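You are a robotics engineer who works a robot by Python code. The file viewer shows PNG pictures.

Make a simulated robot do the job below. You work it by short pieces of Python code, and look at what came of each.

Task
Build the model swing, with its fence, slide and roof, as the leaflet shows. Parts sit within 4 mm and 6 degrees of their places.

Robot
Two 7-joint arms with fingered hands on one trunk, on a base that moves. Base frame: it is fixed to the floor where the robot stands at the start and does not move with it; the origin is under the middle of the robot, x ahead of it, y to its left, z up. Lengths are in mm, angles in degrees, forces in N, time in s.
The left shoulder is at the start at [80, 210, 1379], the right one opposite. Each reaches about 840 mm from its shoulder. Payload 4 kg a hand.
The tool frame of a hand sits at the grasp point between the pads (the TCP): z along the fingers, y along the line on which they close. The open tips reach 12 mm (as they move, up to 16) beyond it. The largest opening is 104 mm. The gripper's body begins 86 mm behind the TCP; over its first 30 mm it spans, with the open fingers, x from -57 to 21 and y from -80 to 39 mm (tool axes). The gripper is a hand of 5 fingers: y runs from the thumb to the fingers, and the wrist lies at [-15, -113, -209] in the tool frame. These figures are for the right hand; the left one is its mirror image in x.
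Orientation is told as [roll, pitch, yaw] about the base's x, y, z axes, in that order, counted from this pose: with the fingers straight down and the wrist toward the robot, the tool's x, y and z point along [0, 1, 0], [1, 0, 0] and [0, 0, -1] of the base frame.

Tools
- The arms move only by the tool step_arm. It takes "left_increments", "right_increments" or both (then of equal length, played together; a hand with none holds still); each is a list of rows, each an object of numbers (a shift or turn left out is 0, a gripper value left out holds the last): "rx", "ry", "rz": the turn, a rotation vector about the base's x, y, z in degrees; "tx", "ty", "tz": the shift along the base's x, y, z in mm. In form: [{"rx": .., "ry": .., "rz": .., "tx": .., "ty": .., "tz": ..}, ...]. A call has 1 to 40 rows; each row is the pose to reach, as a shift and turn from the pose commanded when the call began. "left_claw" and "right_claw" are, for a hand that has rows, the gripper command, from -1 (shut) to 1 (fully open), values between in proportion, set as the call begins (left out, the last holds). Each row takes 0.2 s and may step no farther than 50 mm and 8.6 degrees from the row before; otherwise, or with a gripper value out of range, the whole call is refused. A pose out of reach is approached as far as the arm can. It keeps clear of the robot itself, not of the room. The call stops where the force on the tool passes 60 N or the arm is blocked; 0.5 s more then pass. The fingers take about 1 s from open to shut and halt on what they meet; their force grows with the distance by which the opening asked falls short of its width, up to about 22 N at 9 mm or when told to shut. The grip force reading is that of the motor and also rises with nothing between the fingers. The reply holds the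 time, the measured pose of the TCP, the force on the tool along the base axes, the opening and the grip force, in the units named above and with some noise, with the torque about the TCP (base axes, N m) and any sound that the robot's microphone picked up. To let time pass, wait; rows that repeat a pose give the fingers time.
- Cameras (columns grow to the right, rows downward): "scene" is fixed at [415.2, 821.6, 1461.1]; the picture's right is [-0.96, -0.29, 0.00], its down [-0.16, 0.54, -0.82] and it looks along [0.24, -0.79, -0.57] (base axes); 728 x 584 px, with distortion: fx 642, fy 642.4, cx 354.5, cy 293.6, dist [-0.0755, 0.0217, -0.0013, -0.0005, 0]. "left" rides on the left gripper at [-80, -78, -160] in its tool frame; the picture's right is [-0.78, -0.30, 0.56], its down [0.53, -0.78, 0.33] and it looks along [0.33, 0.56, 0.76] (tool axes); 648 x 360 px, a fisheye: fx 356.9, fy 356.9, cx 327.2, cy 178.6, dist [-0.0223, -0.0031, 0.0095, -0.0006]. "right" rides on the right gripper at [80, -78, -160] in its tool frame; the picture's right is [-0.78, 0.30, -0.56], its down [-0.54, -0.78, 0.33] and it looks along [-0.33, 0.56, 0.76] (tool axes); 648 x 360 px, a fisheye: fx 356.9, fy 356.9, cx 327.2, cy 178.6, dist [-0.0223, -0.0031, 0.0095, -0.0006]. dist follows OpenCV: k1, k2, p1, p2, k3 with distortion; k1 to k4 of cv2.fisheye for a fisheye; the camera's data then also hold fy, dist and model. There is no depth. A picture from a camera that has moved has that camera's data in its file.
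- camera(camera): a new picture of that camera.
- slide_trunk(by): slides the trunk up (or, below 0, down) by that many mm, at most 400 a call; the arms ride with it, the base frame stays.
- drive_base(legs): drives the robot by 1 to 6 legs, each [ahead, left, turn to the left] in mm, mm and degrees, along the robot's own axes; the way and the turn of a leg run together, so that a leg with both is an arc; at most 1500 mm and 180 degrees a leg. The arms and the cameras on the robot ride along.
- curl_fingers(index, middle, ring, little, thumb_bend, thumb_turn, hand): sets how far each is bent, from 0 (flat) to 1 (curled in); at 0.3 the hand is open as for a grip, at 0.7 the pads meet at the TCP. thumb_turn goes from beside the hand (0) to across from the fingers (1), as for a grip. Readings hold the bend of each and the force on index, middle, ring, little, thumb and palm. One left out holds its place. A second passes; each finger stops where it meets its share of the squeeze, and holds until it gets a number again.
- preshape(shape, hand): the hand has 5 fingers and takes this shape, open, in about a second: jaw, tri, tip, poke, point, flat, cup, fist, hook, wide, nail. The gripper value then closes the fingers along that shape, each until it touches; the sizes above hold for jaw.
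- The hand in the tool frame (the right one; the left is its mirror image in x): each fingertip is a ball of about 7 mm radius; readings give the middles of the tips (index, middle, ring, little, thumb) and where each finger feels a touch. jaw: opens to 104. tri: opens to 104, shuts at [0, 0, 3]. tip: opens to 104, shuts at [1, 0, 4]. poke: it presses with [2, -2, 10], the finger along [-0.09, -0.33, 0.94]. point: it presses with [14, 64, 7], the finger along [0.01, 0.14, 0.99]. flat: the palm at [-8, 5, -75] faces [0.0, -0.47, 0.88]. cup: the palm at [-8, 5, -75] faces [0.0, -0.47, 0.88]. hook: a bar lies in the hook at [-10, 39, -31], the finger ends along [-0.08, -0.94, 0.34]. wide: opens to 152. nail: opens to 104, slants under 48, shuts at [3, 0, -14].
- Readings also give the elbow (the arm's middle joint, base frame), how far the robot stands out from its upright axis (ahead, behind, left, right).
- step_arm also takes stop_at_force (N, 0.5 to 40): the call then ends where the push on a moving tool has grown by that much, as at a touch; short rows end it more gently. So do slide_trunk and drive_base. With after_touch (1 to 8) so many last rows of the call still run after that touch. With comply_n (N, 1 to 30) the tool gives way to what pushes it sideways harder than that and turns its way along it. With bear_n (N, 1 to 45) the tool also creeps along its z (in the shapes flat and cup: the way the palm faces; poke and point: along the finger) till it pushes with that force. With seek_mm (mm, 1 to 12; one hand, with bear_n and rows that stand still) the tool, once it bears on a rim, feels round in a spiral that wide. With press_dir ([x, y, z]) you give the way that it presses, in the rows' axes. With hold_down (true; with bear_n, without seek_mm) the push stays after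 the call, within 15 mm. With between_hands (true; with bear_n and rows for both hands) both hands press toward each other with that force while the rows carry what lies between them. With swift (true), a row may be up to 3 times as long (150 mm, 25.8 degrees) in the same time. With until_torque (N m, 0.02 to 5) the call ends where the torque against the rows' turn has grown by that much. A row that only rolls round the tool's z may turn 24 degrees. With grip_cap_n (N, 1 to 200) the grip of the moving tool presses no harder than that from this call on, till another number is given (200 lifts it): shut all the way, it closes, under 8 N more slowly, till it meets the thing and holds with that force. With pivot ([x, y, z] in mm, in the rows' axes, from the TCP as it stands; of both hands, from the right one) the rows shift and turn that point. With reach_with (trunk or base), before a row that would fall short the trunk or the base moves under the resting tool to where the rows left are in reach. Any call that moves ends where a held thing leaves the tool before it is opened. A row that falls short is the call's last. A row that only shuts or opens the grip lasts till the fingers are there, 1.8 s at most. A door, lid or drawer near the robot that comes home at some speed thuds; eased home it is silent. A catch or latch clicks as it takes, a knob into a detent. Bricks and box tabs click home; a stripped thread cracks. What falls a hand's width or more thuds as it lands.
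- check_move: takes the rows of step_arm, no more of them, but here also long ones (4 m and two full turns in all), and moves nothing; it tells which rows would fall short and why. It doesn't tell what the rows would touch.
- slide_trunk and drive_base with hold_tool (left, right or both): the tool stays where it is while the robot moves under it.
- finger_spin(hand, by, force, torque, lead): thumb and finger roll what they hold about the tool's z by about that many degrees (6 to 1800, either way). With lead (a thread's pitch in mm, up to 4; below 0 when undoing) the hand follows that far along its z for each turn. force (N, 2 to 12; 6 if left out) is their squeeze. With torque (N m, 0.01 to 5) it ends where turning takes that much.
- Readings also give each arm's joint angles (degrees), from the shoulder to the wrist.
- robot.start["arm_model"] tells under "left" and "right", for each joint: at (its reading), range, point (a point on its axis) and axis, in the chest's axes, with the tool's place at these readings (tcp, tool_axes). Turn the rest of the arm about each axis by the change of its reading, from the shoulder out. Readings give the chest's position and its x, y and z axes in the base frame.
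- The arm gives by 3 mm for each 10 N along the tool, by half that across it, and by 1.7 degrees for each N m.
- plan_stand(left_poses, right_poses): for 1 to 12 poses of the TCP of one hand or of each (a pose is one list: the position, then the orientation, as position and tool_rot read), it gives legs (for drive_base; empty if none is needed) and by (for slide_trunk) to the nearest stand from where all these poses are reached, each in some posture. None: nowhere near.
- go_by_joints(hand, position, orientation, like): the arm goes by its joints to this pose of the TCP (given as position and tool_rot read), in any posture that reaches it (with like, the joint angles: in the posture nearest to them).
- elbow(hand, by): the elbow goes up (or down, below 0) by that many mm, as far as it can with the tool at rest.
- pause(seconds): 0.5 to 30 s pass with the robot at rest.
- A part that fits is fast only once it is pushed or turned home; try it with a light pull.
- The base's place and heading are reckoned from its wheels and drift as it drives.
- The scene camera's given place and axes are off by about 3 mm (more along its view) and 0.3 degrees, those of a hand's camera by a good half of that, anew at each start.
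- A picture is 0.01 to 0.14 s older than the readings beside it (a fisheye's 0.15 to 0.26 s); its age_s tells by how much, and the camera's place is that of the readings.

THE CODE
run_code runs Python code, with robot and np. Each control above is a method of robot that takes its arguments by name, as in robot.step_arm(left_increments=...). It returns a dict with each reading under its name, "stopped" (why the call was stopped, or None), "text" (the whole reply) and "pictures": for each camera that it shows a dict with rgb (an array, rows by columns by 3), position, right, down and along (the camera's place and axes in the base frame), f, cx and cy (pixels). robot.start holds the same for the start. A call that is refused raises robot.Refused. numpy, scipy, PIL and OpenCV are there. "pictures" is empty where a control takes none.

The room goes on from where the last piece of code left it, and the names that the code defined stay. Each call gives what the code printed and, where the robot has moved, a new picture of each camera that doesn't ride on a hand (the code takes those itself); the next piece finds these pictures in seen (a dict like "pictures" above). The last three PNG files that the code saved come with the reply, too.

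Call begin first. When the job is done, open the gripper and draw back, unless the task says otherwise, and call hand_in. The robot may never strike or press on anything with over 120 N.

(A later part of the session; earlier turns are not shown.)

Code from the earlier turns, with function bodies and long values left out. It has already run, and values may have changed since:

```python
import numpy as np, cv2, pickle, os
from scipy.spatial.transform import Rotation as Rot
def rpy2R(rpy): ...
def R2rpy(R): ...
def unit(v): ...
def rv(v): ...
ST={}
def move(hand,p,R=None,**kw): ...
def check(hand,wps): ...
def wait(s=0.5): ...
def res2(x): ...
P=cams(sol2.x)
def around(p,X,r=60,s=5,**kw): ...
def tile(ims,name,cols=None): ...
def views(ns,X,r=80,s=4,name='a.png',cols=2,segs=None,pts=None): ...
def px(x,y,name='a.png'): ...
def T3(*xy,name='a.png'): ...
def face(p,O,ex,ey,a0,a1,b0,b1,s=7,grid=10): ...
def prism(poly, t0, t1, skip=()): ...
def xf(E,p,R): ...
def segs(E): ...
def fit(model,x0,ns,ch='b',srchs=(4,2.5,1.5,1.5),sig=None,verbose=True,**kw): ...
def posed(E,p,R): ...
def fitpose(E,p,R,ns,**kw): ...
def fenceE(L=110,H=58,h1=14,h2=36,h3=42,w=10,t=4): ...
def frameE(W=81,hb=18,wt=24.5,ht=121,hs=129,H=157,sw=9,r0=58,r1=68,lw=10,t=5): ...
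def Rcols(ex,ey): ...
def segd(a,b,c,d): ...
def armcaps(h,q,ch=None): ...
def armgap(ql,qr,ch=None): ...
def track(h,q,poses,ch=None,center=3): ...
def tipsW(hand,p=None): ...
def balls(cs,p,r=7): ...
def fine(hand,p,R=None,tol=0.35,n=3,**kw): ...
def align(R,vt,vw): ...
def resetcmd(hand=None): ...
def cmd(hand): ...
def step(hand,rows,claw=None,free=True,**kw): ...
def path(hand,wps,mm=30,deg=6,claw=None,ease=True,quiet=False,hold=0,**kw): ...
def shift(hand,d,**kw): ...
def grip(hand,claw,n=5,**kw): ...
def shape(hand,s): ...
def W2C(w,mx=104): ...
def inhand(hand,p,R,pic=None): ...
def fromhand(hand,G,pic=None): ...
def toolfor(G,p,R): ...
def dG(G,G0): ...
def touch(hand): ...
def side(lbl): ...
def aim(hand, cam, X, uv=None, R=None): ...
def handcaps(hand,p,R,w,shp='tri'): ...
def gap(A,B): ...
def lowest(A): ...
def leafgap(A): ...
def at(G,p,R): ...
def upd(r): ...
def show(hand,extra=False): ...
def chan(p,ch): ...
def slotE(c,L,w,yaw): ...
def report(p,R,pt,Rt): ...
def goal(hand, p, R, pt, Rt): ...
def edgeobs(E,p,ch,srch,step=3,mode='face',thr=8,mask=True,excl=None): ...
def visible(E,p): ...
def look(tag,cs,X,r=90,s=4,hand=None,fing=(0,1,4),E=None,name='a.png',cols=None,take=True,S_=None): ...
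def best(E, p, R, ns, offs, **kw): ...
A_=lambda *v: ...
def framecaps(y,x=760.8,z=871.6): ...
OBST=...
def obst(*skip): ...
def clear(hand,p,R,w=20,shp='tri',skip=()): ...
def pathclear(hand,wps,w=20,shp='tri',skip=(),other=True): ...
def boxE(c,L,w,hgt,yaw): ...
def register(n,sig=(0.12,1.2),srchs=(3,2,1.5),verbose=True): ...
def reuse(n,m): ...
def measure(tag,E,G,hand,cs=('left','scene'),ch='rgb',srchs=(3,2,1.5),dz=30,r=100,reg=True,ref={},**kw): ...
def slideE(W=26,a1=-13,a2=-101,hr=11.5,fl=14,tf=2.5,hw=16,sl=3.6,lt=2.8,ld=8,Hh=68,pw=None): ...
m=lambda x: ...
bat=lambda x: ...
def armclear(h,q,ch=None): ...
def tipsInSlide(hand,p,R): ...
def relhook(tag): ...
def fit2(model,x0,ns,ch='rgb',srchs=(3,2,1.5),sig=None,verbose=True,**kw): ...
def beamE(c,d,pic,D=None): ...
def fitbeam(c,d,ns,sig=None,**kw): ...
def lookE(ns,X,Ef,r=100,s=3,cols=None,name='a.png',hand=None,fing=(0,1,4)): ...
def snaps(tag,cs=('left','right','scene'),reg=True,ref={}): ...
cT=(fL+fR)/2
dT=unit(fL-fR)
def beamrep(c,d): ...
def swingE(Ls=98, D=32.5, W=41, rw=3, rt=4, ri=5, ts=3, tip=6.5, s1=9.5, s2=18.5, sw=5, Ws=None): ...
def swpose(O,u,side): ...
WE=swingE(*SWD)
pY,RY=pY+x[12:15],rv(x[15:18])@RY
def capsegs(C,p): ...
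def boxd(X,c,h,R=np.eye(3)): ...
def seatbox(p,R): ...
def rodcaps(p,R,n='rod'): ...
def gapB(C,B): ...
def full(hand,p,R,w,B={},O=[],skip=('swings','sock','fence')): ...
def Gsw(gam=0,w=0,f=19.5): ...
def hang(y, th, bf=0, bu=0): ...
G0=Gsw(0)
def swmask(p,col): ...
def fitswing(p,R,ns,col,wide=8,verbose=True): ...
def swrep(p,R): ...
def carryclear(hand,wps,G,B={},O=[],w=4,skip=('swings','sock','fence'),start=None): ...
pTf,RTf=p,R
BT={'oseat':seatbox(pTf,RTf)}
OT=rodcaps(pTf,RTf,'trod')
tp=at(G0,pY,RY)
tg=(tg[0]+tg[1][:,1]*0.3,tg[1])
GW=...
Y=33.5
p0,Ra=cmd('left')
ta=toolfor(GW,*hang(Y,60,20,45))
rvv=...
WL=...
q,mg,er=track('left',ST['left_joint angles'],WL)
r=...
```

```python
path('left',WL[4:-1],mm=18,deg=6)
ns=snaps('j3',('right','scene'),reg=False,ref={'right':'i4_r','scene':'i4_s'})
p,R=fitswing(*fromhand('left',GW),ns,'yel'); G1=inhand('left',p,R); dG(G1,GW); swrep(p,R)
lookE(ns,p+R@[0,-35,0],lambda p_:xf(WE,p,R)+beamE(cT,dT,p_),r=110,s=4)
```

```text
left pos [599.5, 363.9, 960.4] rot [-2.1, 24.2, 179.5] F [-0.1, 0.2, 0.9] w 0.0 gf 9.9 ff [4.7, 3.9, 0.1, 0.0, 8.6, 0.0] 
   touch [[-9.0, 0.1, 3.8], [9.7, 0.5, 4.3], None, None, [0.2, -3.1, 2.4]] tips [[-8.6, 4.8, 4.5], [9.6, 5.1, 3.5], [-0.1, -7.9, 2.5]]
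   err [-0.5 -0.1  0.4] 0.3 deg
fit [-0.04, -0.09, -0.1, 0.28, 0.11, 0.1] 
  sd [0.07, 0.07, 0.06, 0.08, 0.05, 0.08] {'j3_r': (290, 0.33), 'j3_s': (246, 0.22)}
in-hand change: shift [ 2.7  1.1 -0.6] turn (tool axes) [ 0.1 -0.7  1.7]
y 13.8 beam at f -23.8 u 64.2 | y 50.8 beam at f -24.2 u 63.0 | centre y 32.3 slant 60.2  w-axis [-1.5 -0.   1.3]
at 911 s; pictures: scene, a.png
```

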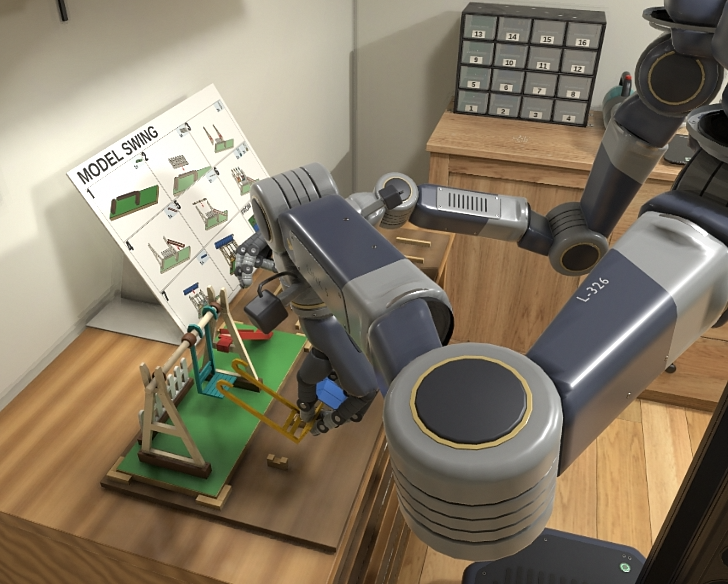

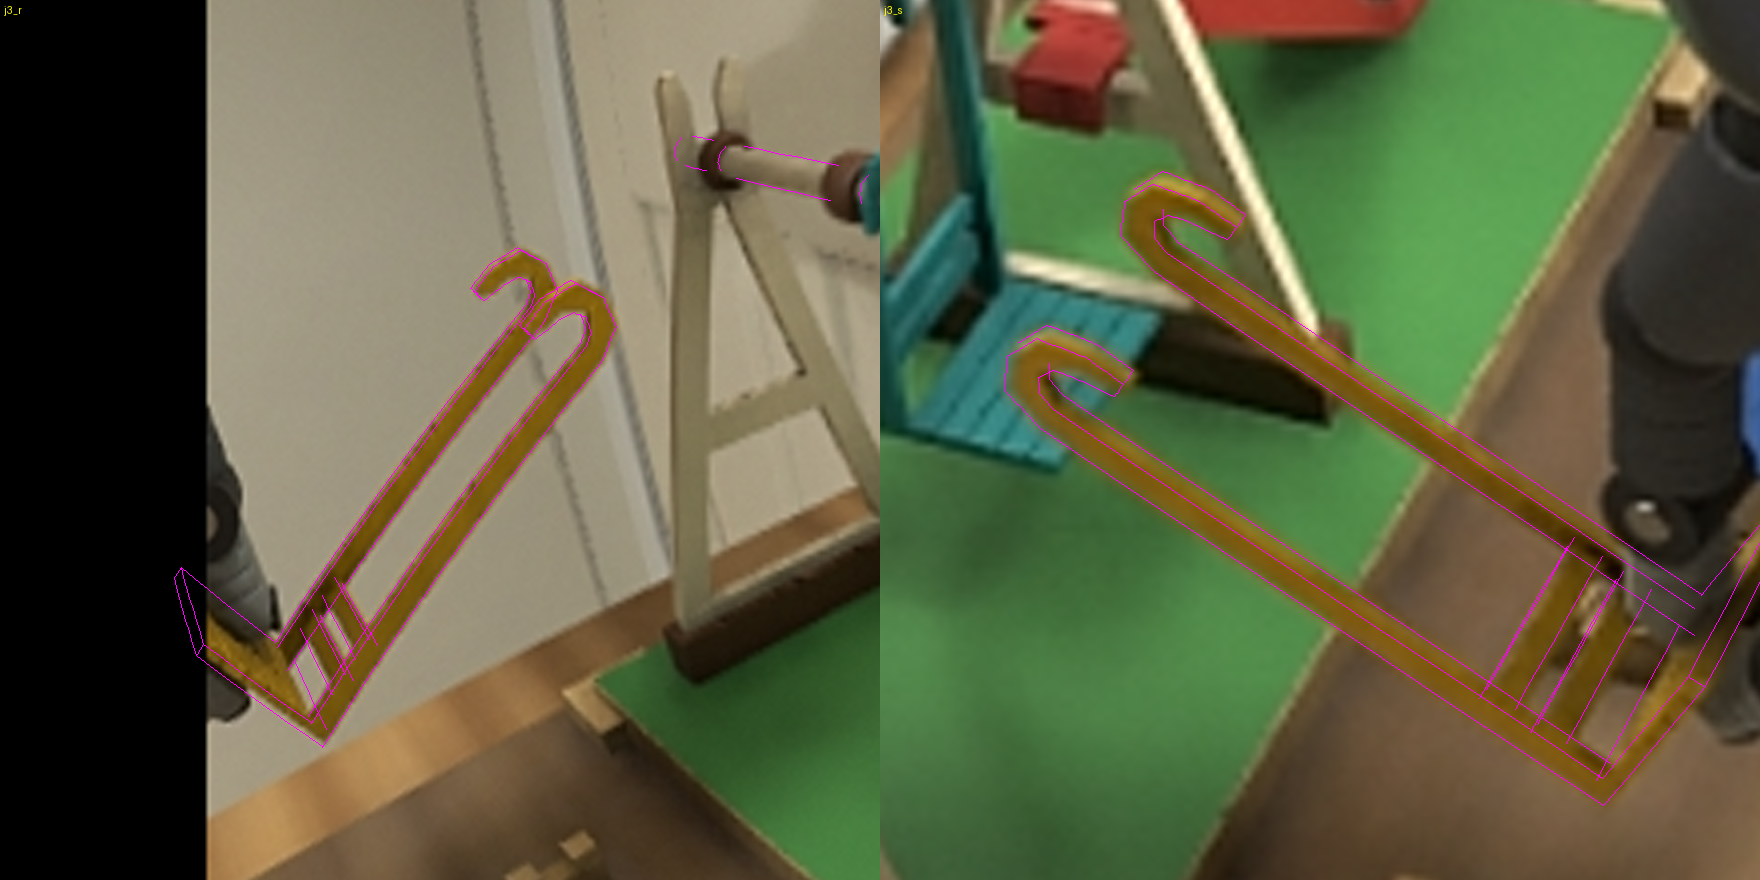

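```python
GW=G1
WL=[toolfor(GW,*hang(Y,*a)) for a in [(60,20,45),(52,20,20),(44,20,0),(36,20,-18),(27,13,-18),(18,6,-18)]]
carryclear('left',WL,GW,BT,OT); r=check('left',WL)
q,mg,er=track('left',ST['left_joint angles'],WL); print(q.round(),mg,er,armclear('left',q))
vr=aim('right',np.array((575,140,1085.)),(748,360,990),(150,160),cmd('right')[1]); qr=track('right',ST['right_joint angles'],[vr])[0]
print(vr[0].round(),np.round(R2rpy(vr[1])),full('right',*vr,40),[gap(handcaps('right',*vr,40),handcaps('left',*t,4)) for t in (WL[0],WL[-1])],armgap(q,qr)); pathclear('right',[vr],40)
```

```text
swing (5.5, 'rodhook', 'beam') hand (23.9, 'ix0', 'leg406')
every row is in reach
left fingertips at the last pose, as now bent (base frame): [[725.0, 372.0, 925.0], [727.0, 354.0, 925.0], [667.0, 337.0, 962.0], [662.0, 325.0, 966.0], [730.0, 363.0, 938.0]]
[  56.   74. -104.  101.   47.  -62. -121.] 19.12844638015153 3.694822225952521e-13 ((np.float64(96.4), 'arm2', 'beam'), (np.float64(122.6), 'arm2'))
[726. 200. 977.] [ 42. -31.   5.] ((81.1, 'th0', 'plate'), (22.1, 'ix0', 'beam')) [(np.float64(132.0), 'th0', 'lt1'), (np.float64(108.4), 'th0', 'lt1')] 136.5659935386236
least gap (np.float64(22.1), 'ix0', 'beam', [726.0, 200.0, 977.0]) lowest (np.float64(948.6), 'th0')
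at 911 s; pictures: scene
```

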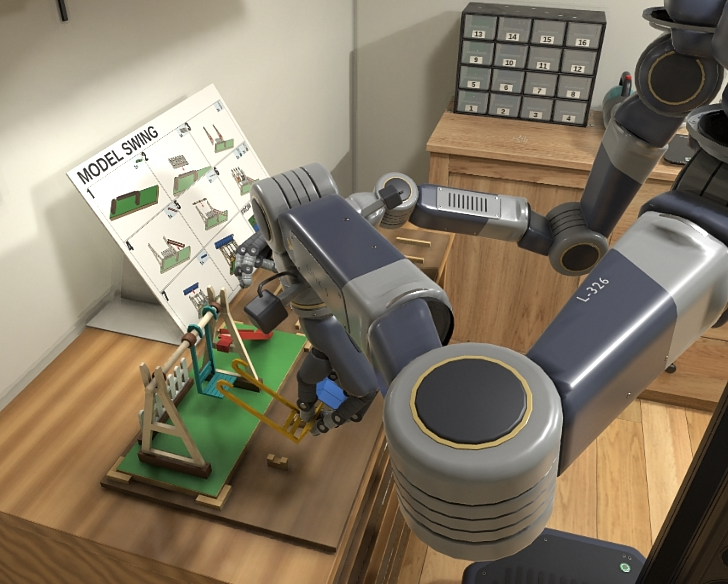

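```python
move('right',vr[0]+[-12,-3,0],vr[1],mm=12)
ns=snaps('j4',('right','scene'))
move('left',*WL[0],mm=10,deg=2)
r=path('left',WL[1:4],mm=8,deg=3,stop_at_force=2.5)
if not r['stopped']: r=path('left',WL[4:],mm=6,deg=2.5,stop_at_force=2.5)
ns=snaps('j5',('right','scene'),ref={'right':'j4_r','scene':'j4_s'})
p,R=fitswing(*fromhand('left',GW),ns,'yel',wide=5); G1=inhand('left',p,R); dG(G1,GW); swrep(p,R)
lookE(ns,p+R@[0,-35,0],lambda p_:xf(WE,p,R)+beamE(cT,dT,p_),r=100,s=4.4)
```

```text
right pos [715.3, 198.2, 976.6] rot [42.1, -30.8, 4.8] F [0.5, -0.3, -0.3] w 40.5 gf 0.0 ff [0.0, 0.1, 0.0, 0.1, 0.0, 0.0] 
   err [ 1.4  0.8 -0.4] 0.3 deg
j4_r registered: n 152 med 0.27 model seen shifted by [-0.1  1.  -0.1]
j4_s registered: n 256 med 0.22 model seen shifted by [-0.2  0.  -0.1]
left pos [637.4, 363.2, 932.3] rot [-0.2, 24.3, -178.4] F [0.2, -0.1, 0.0] w 0.0 gf 9.7 ff [5.1, 4.9, 0.1, 0.1, 9.9, 0.1] 
   touch [[-9.3, 0.4, 3.0], [9.2, 0.0, 4.1], None, None, [0.3, -2.7, 2.2]] tips [[-8.8, 5.6, 3.8], [8.8, 5.1, 4.6], [-0.1, -7.9, 2.5]]
   err [-0.5  0.7  1.2] 0.2 deg
left pos [714.1, 362.9, 937.2] rot [0.4, 48.2, -177.8] F [0.4, 0.8, -0.6] w 0.0 gf 10.0 ff [5.3, 4.1, 0.0, 0.1, 9.4, 0.0] 
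   touch [[-8.2, -0.5, 3.5], [9.1, -0.5, 3.1], None, None, [-0.9, -3.8, 3.8]] tips [[-8.8, 5.6, 3.8], [8.8, 5.1, 4.6], [0.0, -8.2, 2.0]]
   err [-0.9 -0.2 -1.4] 0.2 deg
left pos [723.7, 363.1, 931.6] rot [1.5, 66.2, -176.9] F [-0.3, 0.0, -0.3] w 0.6 gf 9.8 ff [5.4, 4.3, 0.1, 0.0, 9.5, 0.0] 
   touch [[-8.4, -0.6, 2.9], [9.2, 0.2, 3.7], None, None, [0.0, -2.6, 3.4]] tips [[-8.4, 5.1, 3.9], [8.8, 5.1, 4.6], [-0.1, -7.4, 1.5]]
   err [-0.4 -0.  -0.5] 0.2 deg
fit [-0.33, -0.33, 0.17, 0.18, 0.07, -0.3] 
  sd [0.06, 0.05, 0.04, 0.06, 0.06, 0.09] {'j5_r': (323, 0.22), 'j5_s': (335, 0.23)}
in-hand change: shift [-1.7 -0.6 -2. ] turn (tool axes) [ 1.  -1.7 -1.4]
y 16.5 beam at f 5.0 u -18.3 | y 53.4 beam at f 3.7 u -17.6 | centre y 34.9 slant 17.2  w-axis [ 0.5  0.  -2.2]
at 924 s; pictures: scene, a.png
```

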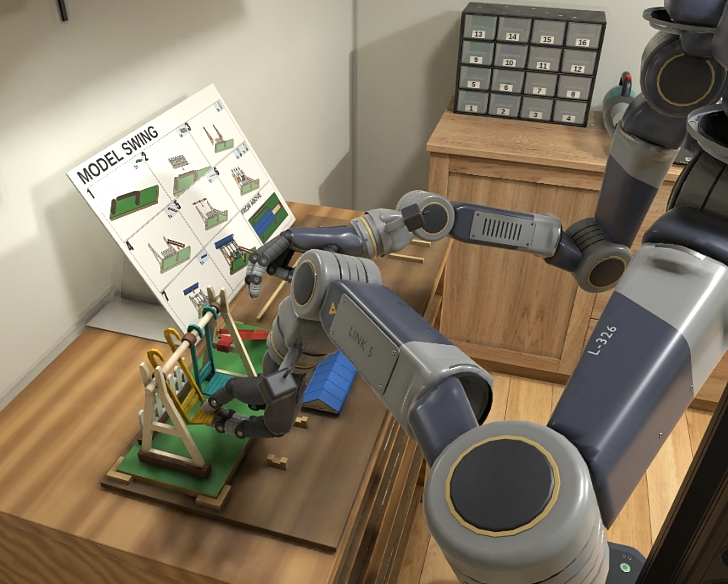

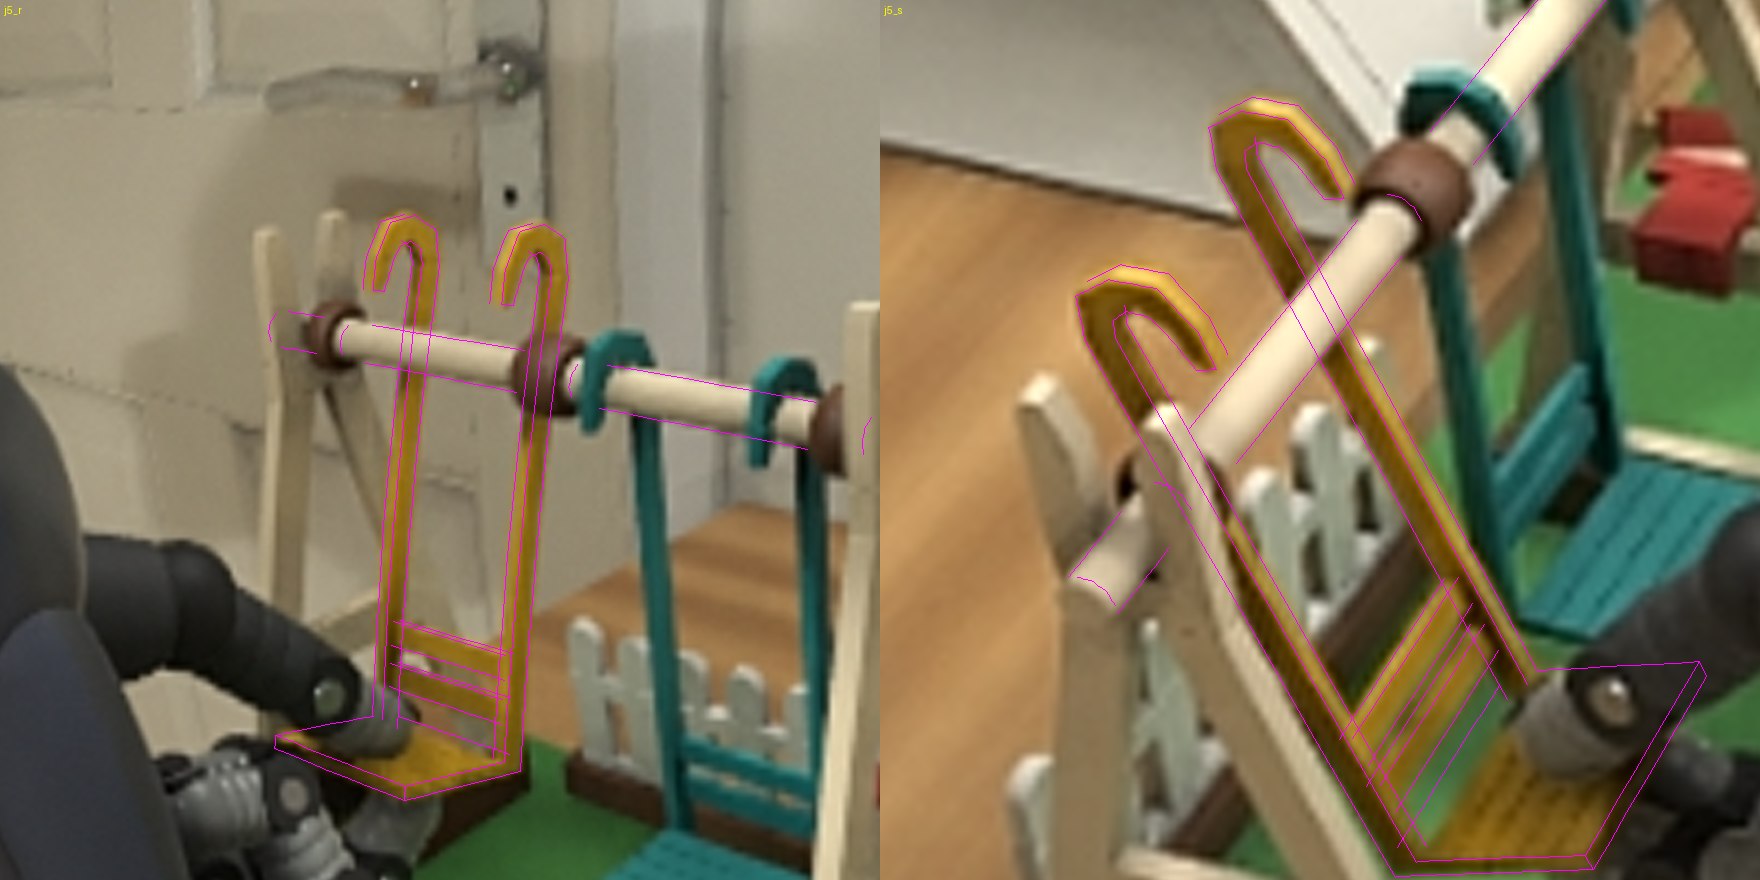

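```python
GW=G1
r=move('left',*toolfor(GW,*hang(Y,17,0.2,-14)),mm=1.2,deg=0.4,stop_at_force=2)
ns=snaps('j6',('right','scene'),ref={'right':'j4_r','scene':'j4_s'})
p,R=fitswing(*fromhand('left',GW),ns,'yel',wide=4); G1=inhand('left',p,R); dG(G1,GW); swrep(p,R); print(ST['left_mean force'])
lookE(ns,p+R@[0,-10,0],lambda p_:xf(WE,p,R)+beamE(cT,dT,p_),r=55,s=7)
print(full('left',*toolfor(G1,*hang(Y,17,0,0)),14,BT,OT))
```

```text
left pos [720.1, 364.1, 927.7] rot [0.3, 66.2, 180.0] F [0.2, -1.4, -0.3] w 0.6 gf 10.5 ff [4.9, 4.6, 0.0, 0.0, 9.5, 0.0] 
   touch [[-8.4, 0.8, 2.8], [9.5, -0.4, 2.7], None, None, [-0.1, -3.5, 3.3]] tips [[-9.2, 5.4, 4.3], [8.8, 5.1, 4.6], [-0.1, -7.4, 1.5]]
   err [ 1.5  0.2 -1.1] 0.2 deg
fit [-0.25, -0.31, 0.04, 0.23, 0.25, -0.28] 
  sd [0.06, 0.06, 0.04, 0.06, 0.06, 0.09] {'j6_r': (321, 0.22), 'j6_s': (331, 0.19)}
in-hand change: shift [ 0.6 -0.1 -1.9] turn (tool axes) [ 0.  -0.   0.2]
y 15.0 beam at f 0.4 u -13.8 | y 52.0 beam at f 0.2 u -13.9 | centre y 33.5 slant 17.1  w-axis [-0.2 -0.  -0.2]
[0.04, -0.13, -0.36]
((7.4, 'md2', 'V1'), (24.1, 'ix0', 'leg406'))
at 927 s; pictures: scene, a.png
```

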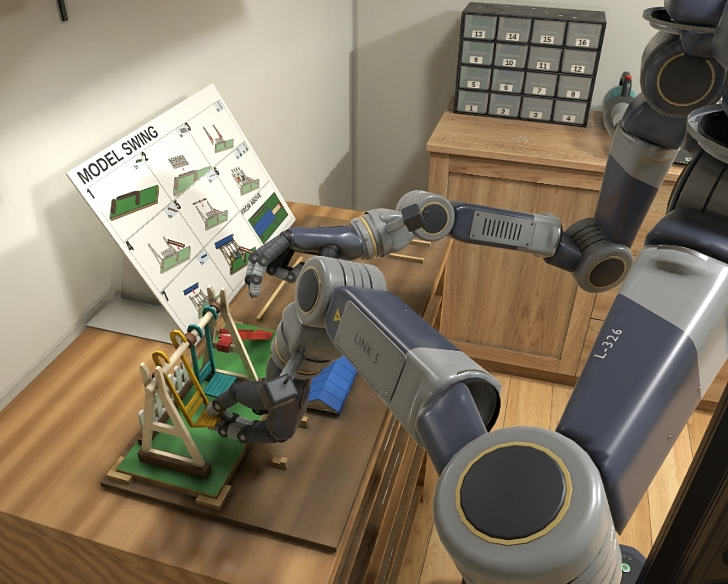

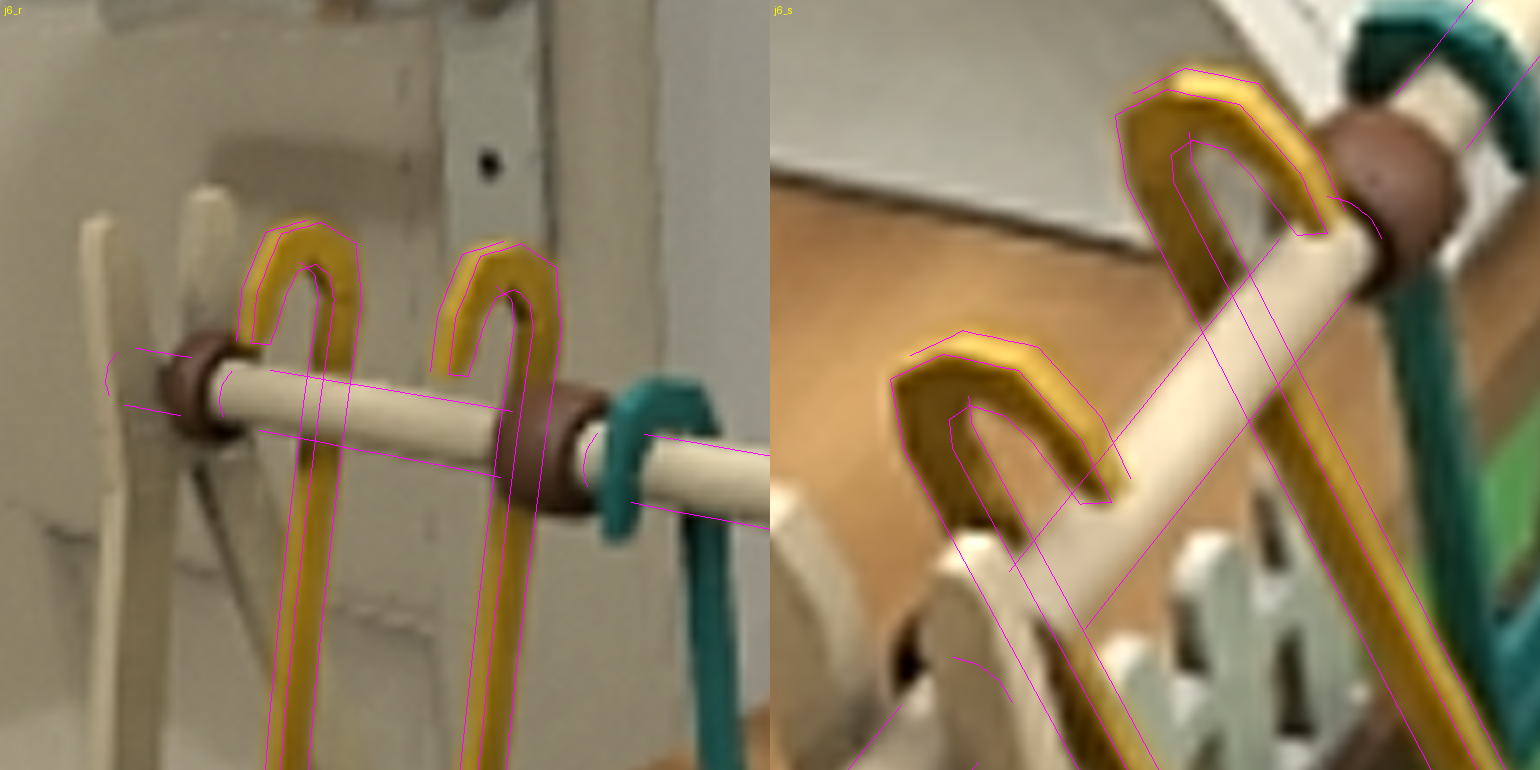

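```python
GW=G1
r=shift('left',-R[:,1]*12.8+R[:,0]*0.1,mm=1.0,ease=False,stop_at_force=1.8)
ns=snaps('j7',('right','scene'),ref={'right':'j4_r','scene':'j4_s'})
p,R=fitswing(*fromhand('left',GW),ns,'yel',wide=3); G1=inhand('left',p,R); dG(G1,GW); swrep(p,R); print(ST['left_mean force'])
c_,d_=fitbeam(cT,dT,ns,srchs=(3,2,1.5),sig=[0.5,3,0.5,0.5,0.5]); beamrep(c_,d_)
lookE(ns,p+R@[0,-10,0],lambda p_:xf(WE,p,R)+beamE(c_,d_,p_),r=55,s=7)
```

```text
left pos [715.2, 363.6, 916.3] rot [0.3, 66.2, 180.1] F [-0.3, -0.2, 0.4] w 0.1 gf 10.2 ff [4.6, 4.9, 0.0, 0.0, 9.6, 0.0] 
   touch [[-8.3, 0.2, 3.9], [9.2, 0.1, 3.0], None, None, [0.5, -2.4, 3.2]] tips [[-7.3, 4.5, 4.2], [8.8, 5.1, 4.6], [-0.1, -7.4, 1.5]]
   err [ 0.1 -0.4 -0.1] 0.3 deg
fit [-0.37, -0.36, -0.14, 0.15, 0.26, -0.31] 
  sd [0.06, 0.06, 0.05, 0.06, 0.06, 0.09] {'j7_r': (330, 0.27), 'j7_s': (334, 0.14)}
in-hand change: shift [-1.1 -0.2  0.3] turn (tool axes) [-0.   1.7 -0.3]
y 15.6 beam at f -1.2 u -1.6 | y 52.6 beam at f -0.3 u -1.4 | centre y 34.1 slant 17.1  w-axis [0.8 0.  1.3]
[-0.07, 0.32, -0.12]
fit [-0.89, -0.42, 0.42, 0.1, 0.11] 
  sd [0.11, 0.18, 0.09, 0.18, 0.14] {'j7_r': (76, 0.33), 'j7_s': (83, 0.25)}
over L fork [-0.8 -0.5  0.5] over R fork [-1.  -0.3  0.3]
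at 931 s; pictures: scene, a.png
```

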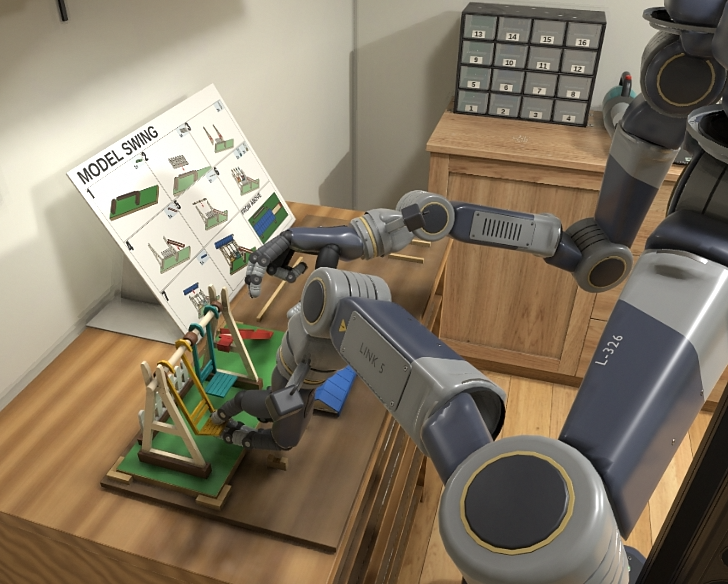

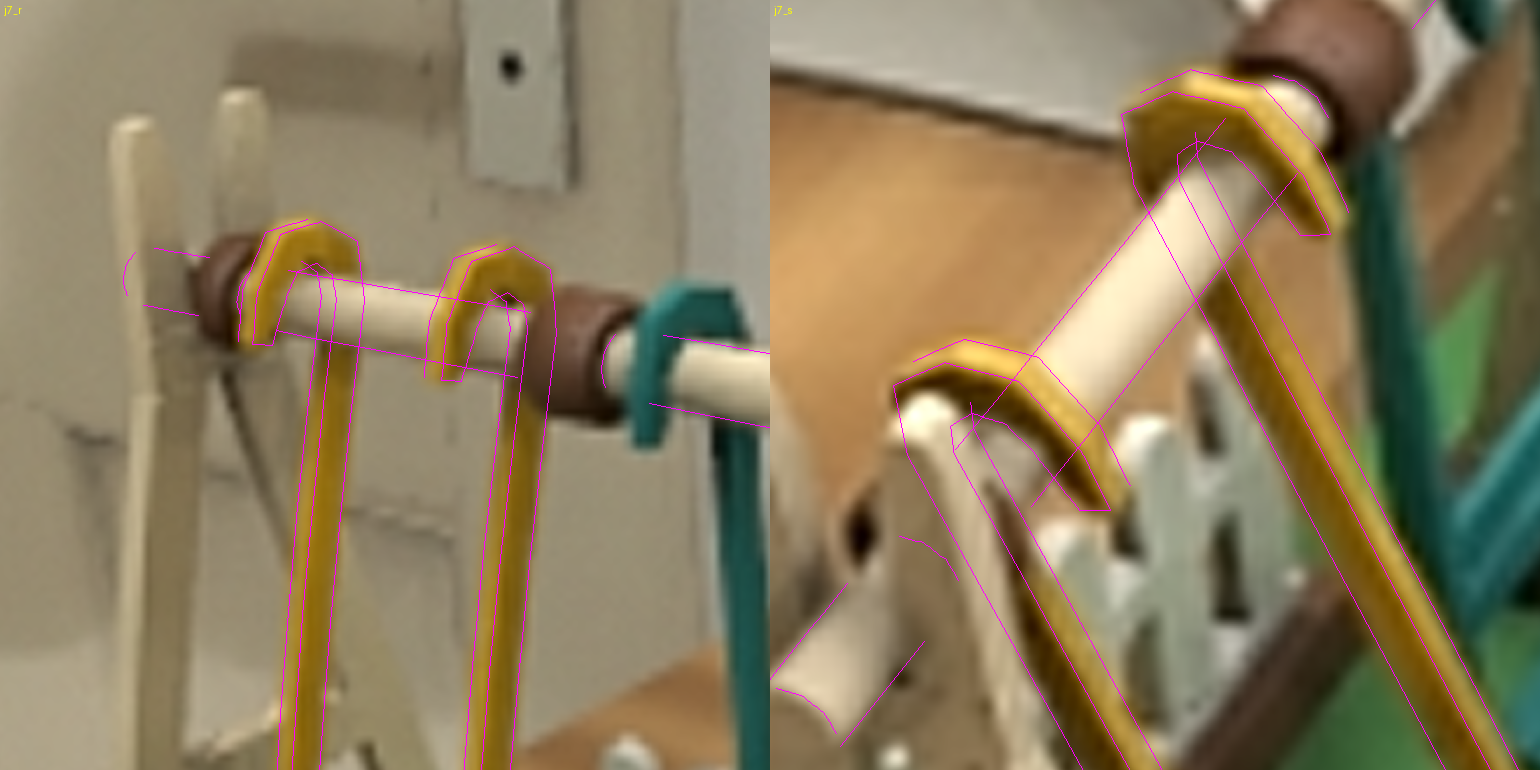

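```python
grip('left',W2C(12),5)
wait(2)
pL,RL_=cmd('left')
move('left',pL-RL_[:,2]*30+[0,0,8],None,mm=6,stop_at_force=2.5)
wait(2)
ns=snaps('j8',('right','scene'),ref={'right':'j4_r','scene':'j4_s'})
pYf,RYf=fitswing(*hang(34,0),ns,'yel',wide=8); swrep(pYf,RYf)
pTf,RTf=fitswing(pTf,RTf,ns,'teal',wide=3); swrep(pTf,RTf)
lookE(ns,cT+[0,0,-45],lambda p_:xf(WE,pYf,RYf)+xf(WE,pTf,RTf),r=110,s=4)
OBST['yel']=rodcaps(pYf,RYf,'yrod')+[(pYf+RYf@[21,-97.4,-17],pYf+RYf@[21,-97.4,17],4,'yseat')]
```

```text
left pos [715.2, 363.6, 916.3] rot [0.3, 66.2, 180.1] F [-0.4, 1.1, -1.0] w 11.8 gf 0.0 ff [0.0, 0.1, 0.0, 0.0, 0.0, 0.0] 
left pos [687.7, 363.5, 936.7] rot [0.3, 66.2, 180.1] F [0.3, 0.2, 0.2] w 11.8 gf 0.1 ff [0.1, 0.0, 0.0, 0.1, 0.0, 0.1] 
   err [ 0.1 -0.6  0.3] 0.2 deg
fit [-0.17, -0.32, 0.29, -0.22, 0.35, 0.59] 
  sd [0.07, 0.06, 0.06, 0.06, 0.07, 0.11] {'j8_r': (290, 0.25), 'j8_s': (326, 0.41)}
y 15.4 beam at f -0.1 u -1.3 | y 52.4 beam at f -0.2 u -1.4 | centre y 33.9 slant 1.3  w-axis [-0.1 -0.  -0.1]
fit [0.41, 0.03, -0.4, -0.02, -0.4, 0.33] 
  sd [0.07, 0.06, 0.05, 0.05, 0.07, 0.1] {'j8_r': (299, 0.32), 'j8_s': (352, 0.32)}
y -52.8 beam at f -0.2 u -1.1 | y -15.8 beam at f -0.3 u -1.3 | centre y -34.3 slant -0.7  w-axis [-0.4 -0.  -0.2]
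at 940 s; pictures: scene, a.png
```

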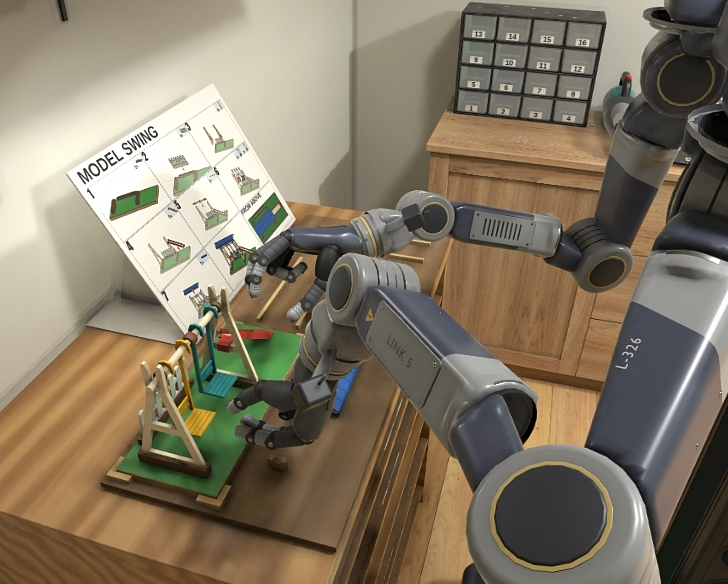

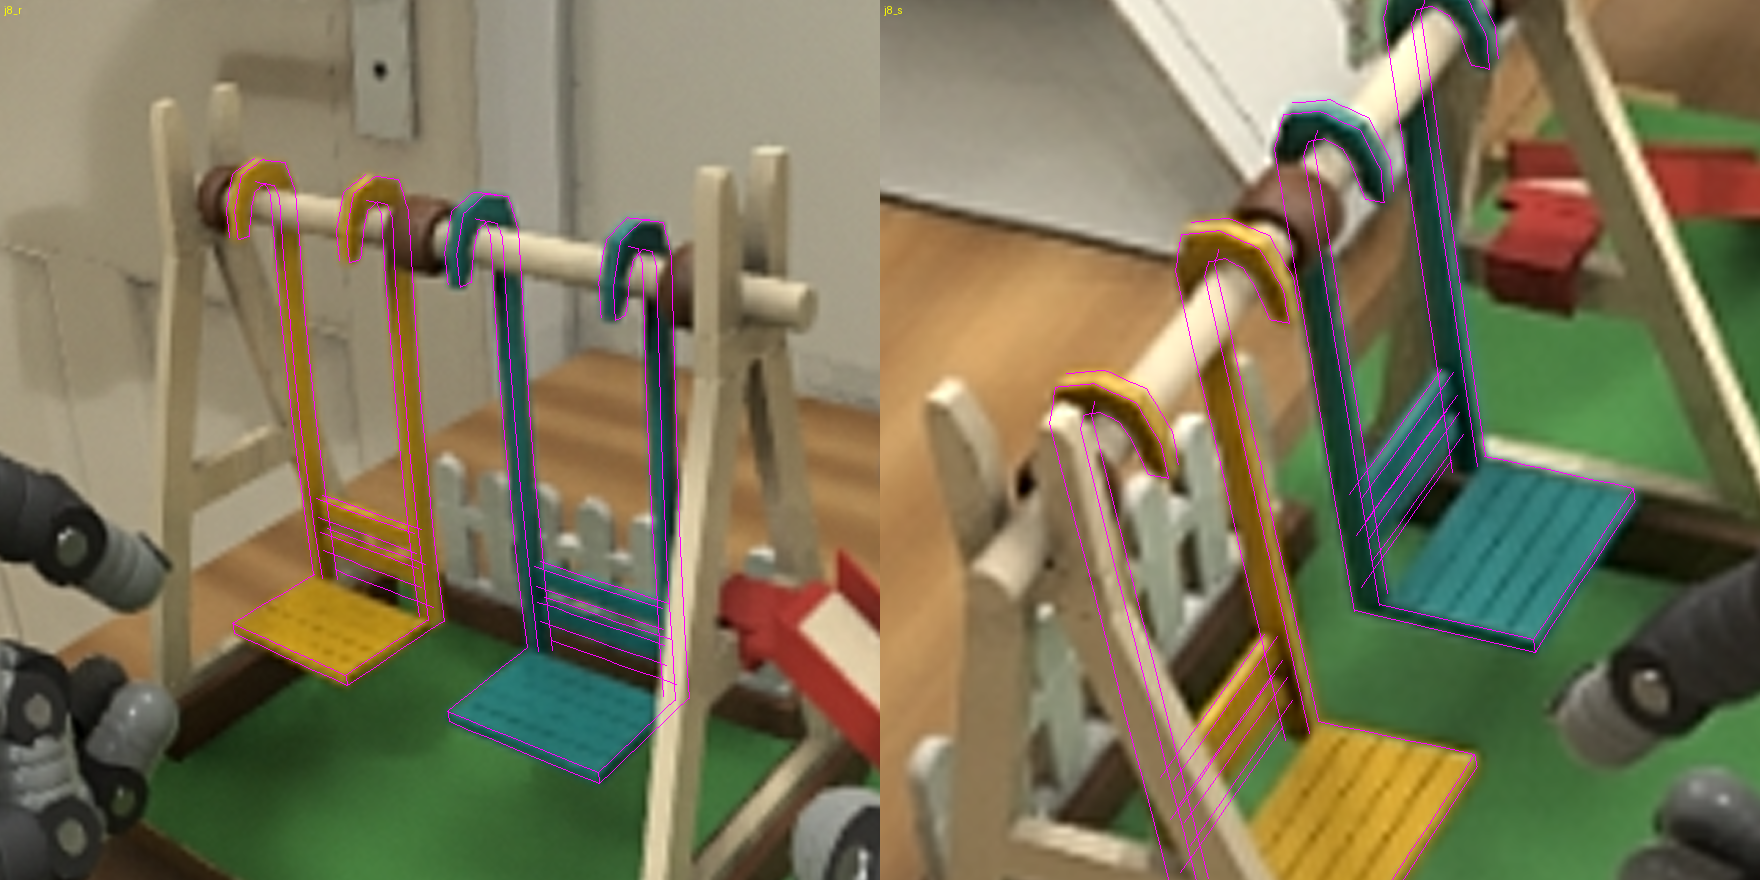

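```python
vr=(A_(585,30,925),rpy2R([28,0,10])); wr=[(A_(660,130,985),cmd('right')[1]),vr]
pathclear('right',wr,40); path('right',wr,mm=25)
p0,Ra=cmd('left'); vl=(A_(585,320,930),rpy2R([-26,0,-11]))
R1=rv([0,35,0])@Ra if (rv([0,35,0])@Ra)[2,2]<Ra[2,2] else rv([0,-35,0])@Ra
R2=rpy2R([0,0,-5]); rvv=Rot.from_matrix(R2@R1.T).as_rotvec(degrees=True); print(rvv)
if rvv[2]<0: rvv=-unit(rvv)*(360-np.linalg.norm(rvv))
WL=[(A_(650,362,965),Ra),(A_(620,360,985),R1)]+[(A_(620,360,985)+A_(-10,-10,0)*f,rv(rvv*f)@R1) for f in (0.25,0.5,0.75,1)]+[vl]
pathclear('left',WL,16); r=check('left',WL[:4])
if r['text'].startswith('every row'):
    path('left',WL[:4],mm=25,deg=7); r=check('left',WL[4:])
    if r['text'].startswith('every row'):
        path('left',WL[4:],mm=25,deg=7); show('left',True)
        ns=snaps('k1')
        lookE(ns[:2],A_(633,168,870),None,r=125,s=3.7)
```

```text
least gap (np.float64(47.5), 'md0', 'roof', [598.0, 47.0, 935.0]) lowest (np.float64(910.0), 'md0')
right pos [586.2, 29.8, 926.2] rot [28.1, 0.0, 10.2] F [-0.3, 0.3, 0.1] w 40.5 gf 0.0 ff [0.1, 0.0, 0.1, 0.0, 0.0, 0.1] 
   err [ 1.2 -0.2  1.2] 0.2 deg
[-47.2   2.5 168.8]
least gap (np.float64(64.5), 'ix0', 'yseat', [669.0, 363.0, 951.0]) lowest (np.float64(915.5), 'md0')
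every row is in reach
left fingertips at the last pose, as now bent (base frame): [[608.0, 345.0, 976.0], [624.0, 344.0, 980.0], [624.0, 347.0, 1045.0], [633.0, 346.0, 1055.0], [615.0, 370.0, 986.0]]
left pos [614.7, 354.3, 985.6] rot [15.7, 15.1, -88.6] F [0.6, -0.1, 0.3] w 11.8 gf 0.0 ff [0.0, 0.1, 0.0, 0.0, 0.0, 0.0] 
   err [-0.3 -0.7  0.6] 0.2 deg
every row is in reach
left fingertips at the last pose, as now bent (base frame): [[596.0, 310.0, 930.0], [599.0, 324.0, 923.0], [587.0, 368.0, 968.0], [589.0, 382.0, 969.0], [571.0, 322.0, 927.0]]
left pos [585.0, 319.3, 928.7] rot [-25.9, 0.1, -11.2] F [0.4, 0.5, -0.2] w 11.8 gf 0.0 ff [0.1, 0.0, 0.0, 0.0, 0.0, 0.0] 
   err [ 0.  -0.7 -1.3] 0.2 deg
left pos [585.0, 319.3, 928.7] rot [-25.9, 0.1, -11.2] F [0.4, 0.5, -0.2] w 11.8 gf 0.0 ff [0.1, 0.0, 0.0, 0.0, 0.0, 0.0] 
   q [92.9, 40.6, -92.0, 112.8, 63.0, -66.7, 9.6] elbow [219.7, 525.6, 1015.5] chest [171.5, 120.0, 1243.0]
k1_l registered: n 169 med 0.23 model seen shifted by [-0.1 -0.6 -0. ]
k1_r registered: n 199 med 0.26 model seen shifted by [-0.8 -0.9 -0.5]
k1_s registered: n 274 med 0.22 model seen shifted by [-0.1  0.2 -0.2]
at 957 s; pictures: scene, a.png
```

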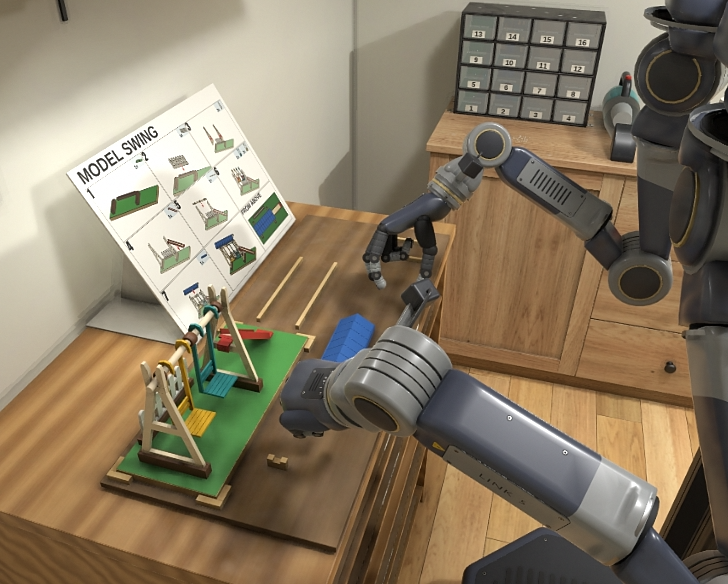

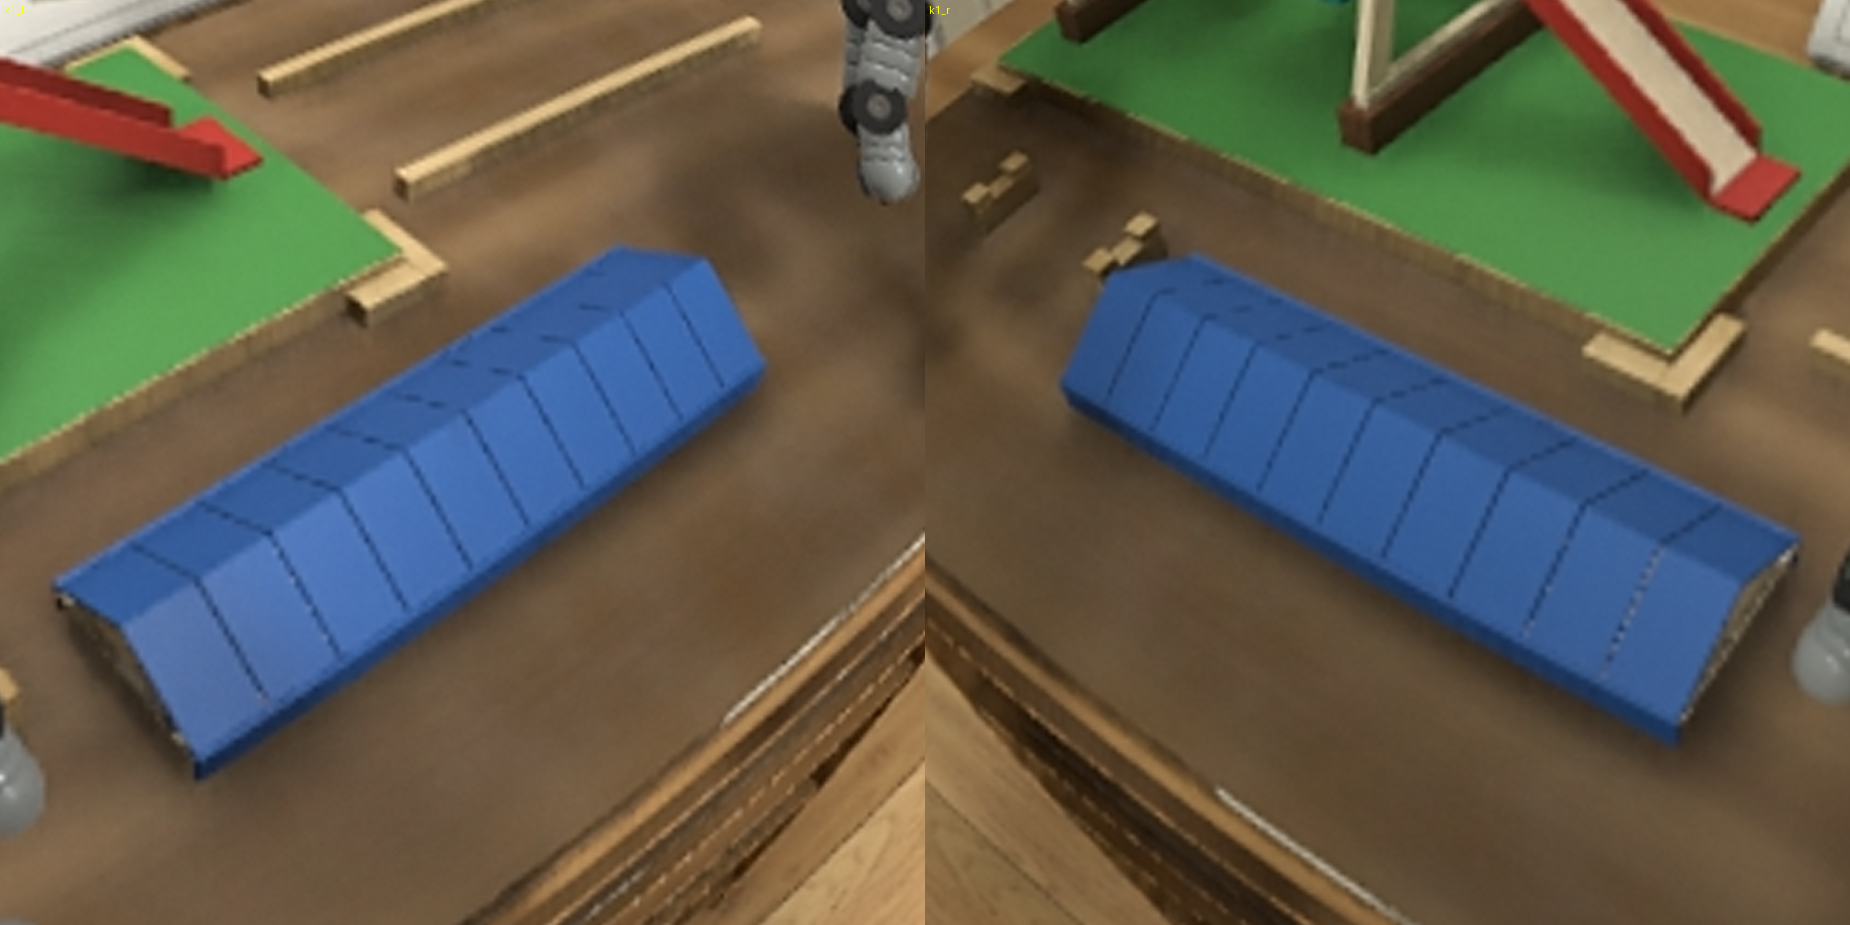

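```python
src='''
def roofE(L=190,W=54,he=9,H=25,h0=2,lip=1.5):
    # axes: a across, b up, third along the ridge; origin in the middle, on the board
    pol=[(W/2,h0),(W/2,he),(0,H),(-W/2,he),(-W/2,h0)]; E=prism(pol,-L/2,L/2,skip=(4,))
    s=unit([H-he,W/2,0]); sm=s*[-1,1,1]
    V=lambda a,b,n,m:(np.array([a,b,-L/2]),np.array([a,b,L/2]),np.array(n,float),np.array(m,float))
    E+=[V(0,H,s,sm),V(W/2,he,s,(1,0,0)),V(-W/2,he,sm,(-1,0,0)),V(W/2,h0,(1,0,0),(0,-1,0)),V(-W/2,h0,(-1,0,0),(0,-1,0))]
    return E
'''
open('lib25.py','w').write(src); exec(src)
pRo=A_(635,168,860); RRo=rv([0,0,2])@Rcols([1,0,0],[0,0,1])
NS=['k1_l','k1_r','i1_l','i1_s']
x=fit(lambda x:posed(roofE(*x[:5]),pRo,RRo)(x[5:]),[190,54,9,25,2]+[0]*6,NS,ch='rgb',srchs=(6,4,2.5,1.5),sig=[3,3,3,3,3,5,5,0.01,0.3,0.3,3])
RD=x[:5]; RE=roofE(*RD); pRo,RRo=pRo+x[5:8],rv(x[8:])@RRo; print(pRo,RRo.round(3).tolist())
lookE(NS[:2],A_(633,168,870),lambda p_:xf(RE,pRo,RRo),r=125,s=3.7)
e=RRo[:,2]*np.sign(RRo[1,2])
tile([face(P[n],pRo+e*RD[0]/2,RRo[:,0],[0,0,1],-35,35,-5,32,s=13,grid=5) for n in ('i1_l','i1_s','g11_s','k1_l')],'b.png',2)
```

```text
fit [190.58, 54.17, 11.74, 27.48, 2.19, 0.42, 2.12, 0.0, 0.24, -0.79, -0.3] 
  sd [0.13, 0.08, 0.08, 0.1, 0.15, 0.05, 0.06, 0.01, 0.04, 0.16, 0.02] {'k1_l': (287, 0.12), 'k1_r': (248, 0.13), 'i1_l': (129, 0.13), 'i1_s': (246, 0.16)}
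[635.4 170.1 860. ] [[0.999, -0.014, 0.03], [0.03, -0.004, -1.0], [0.014, 1.0, -0.004]]
at 957 s; pictures: a.png, b.png
```

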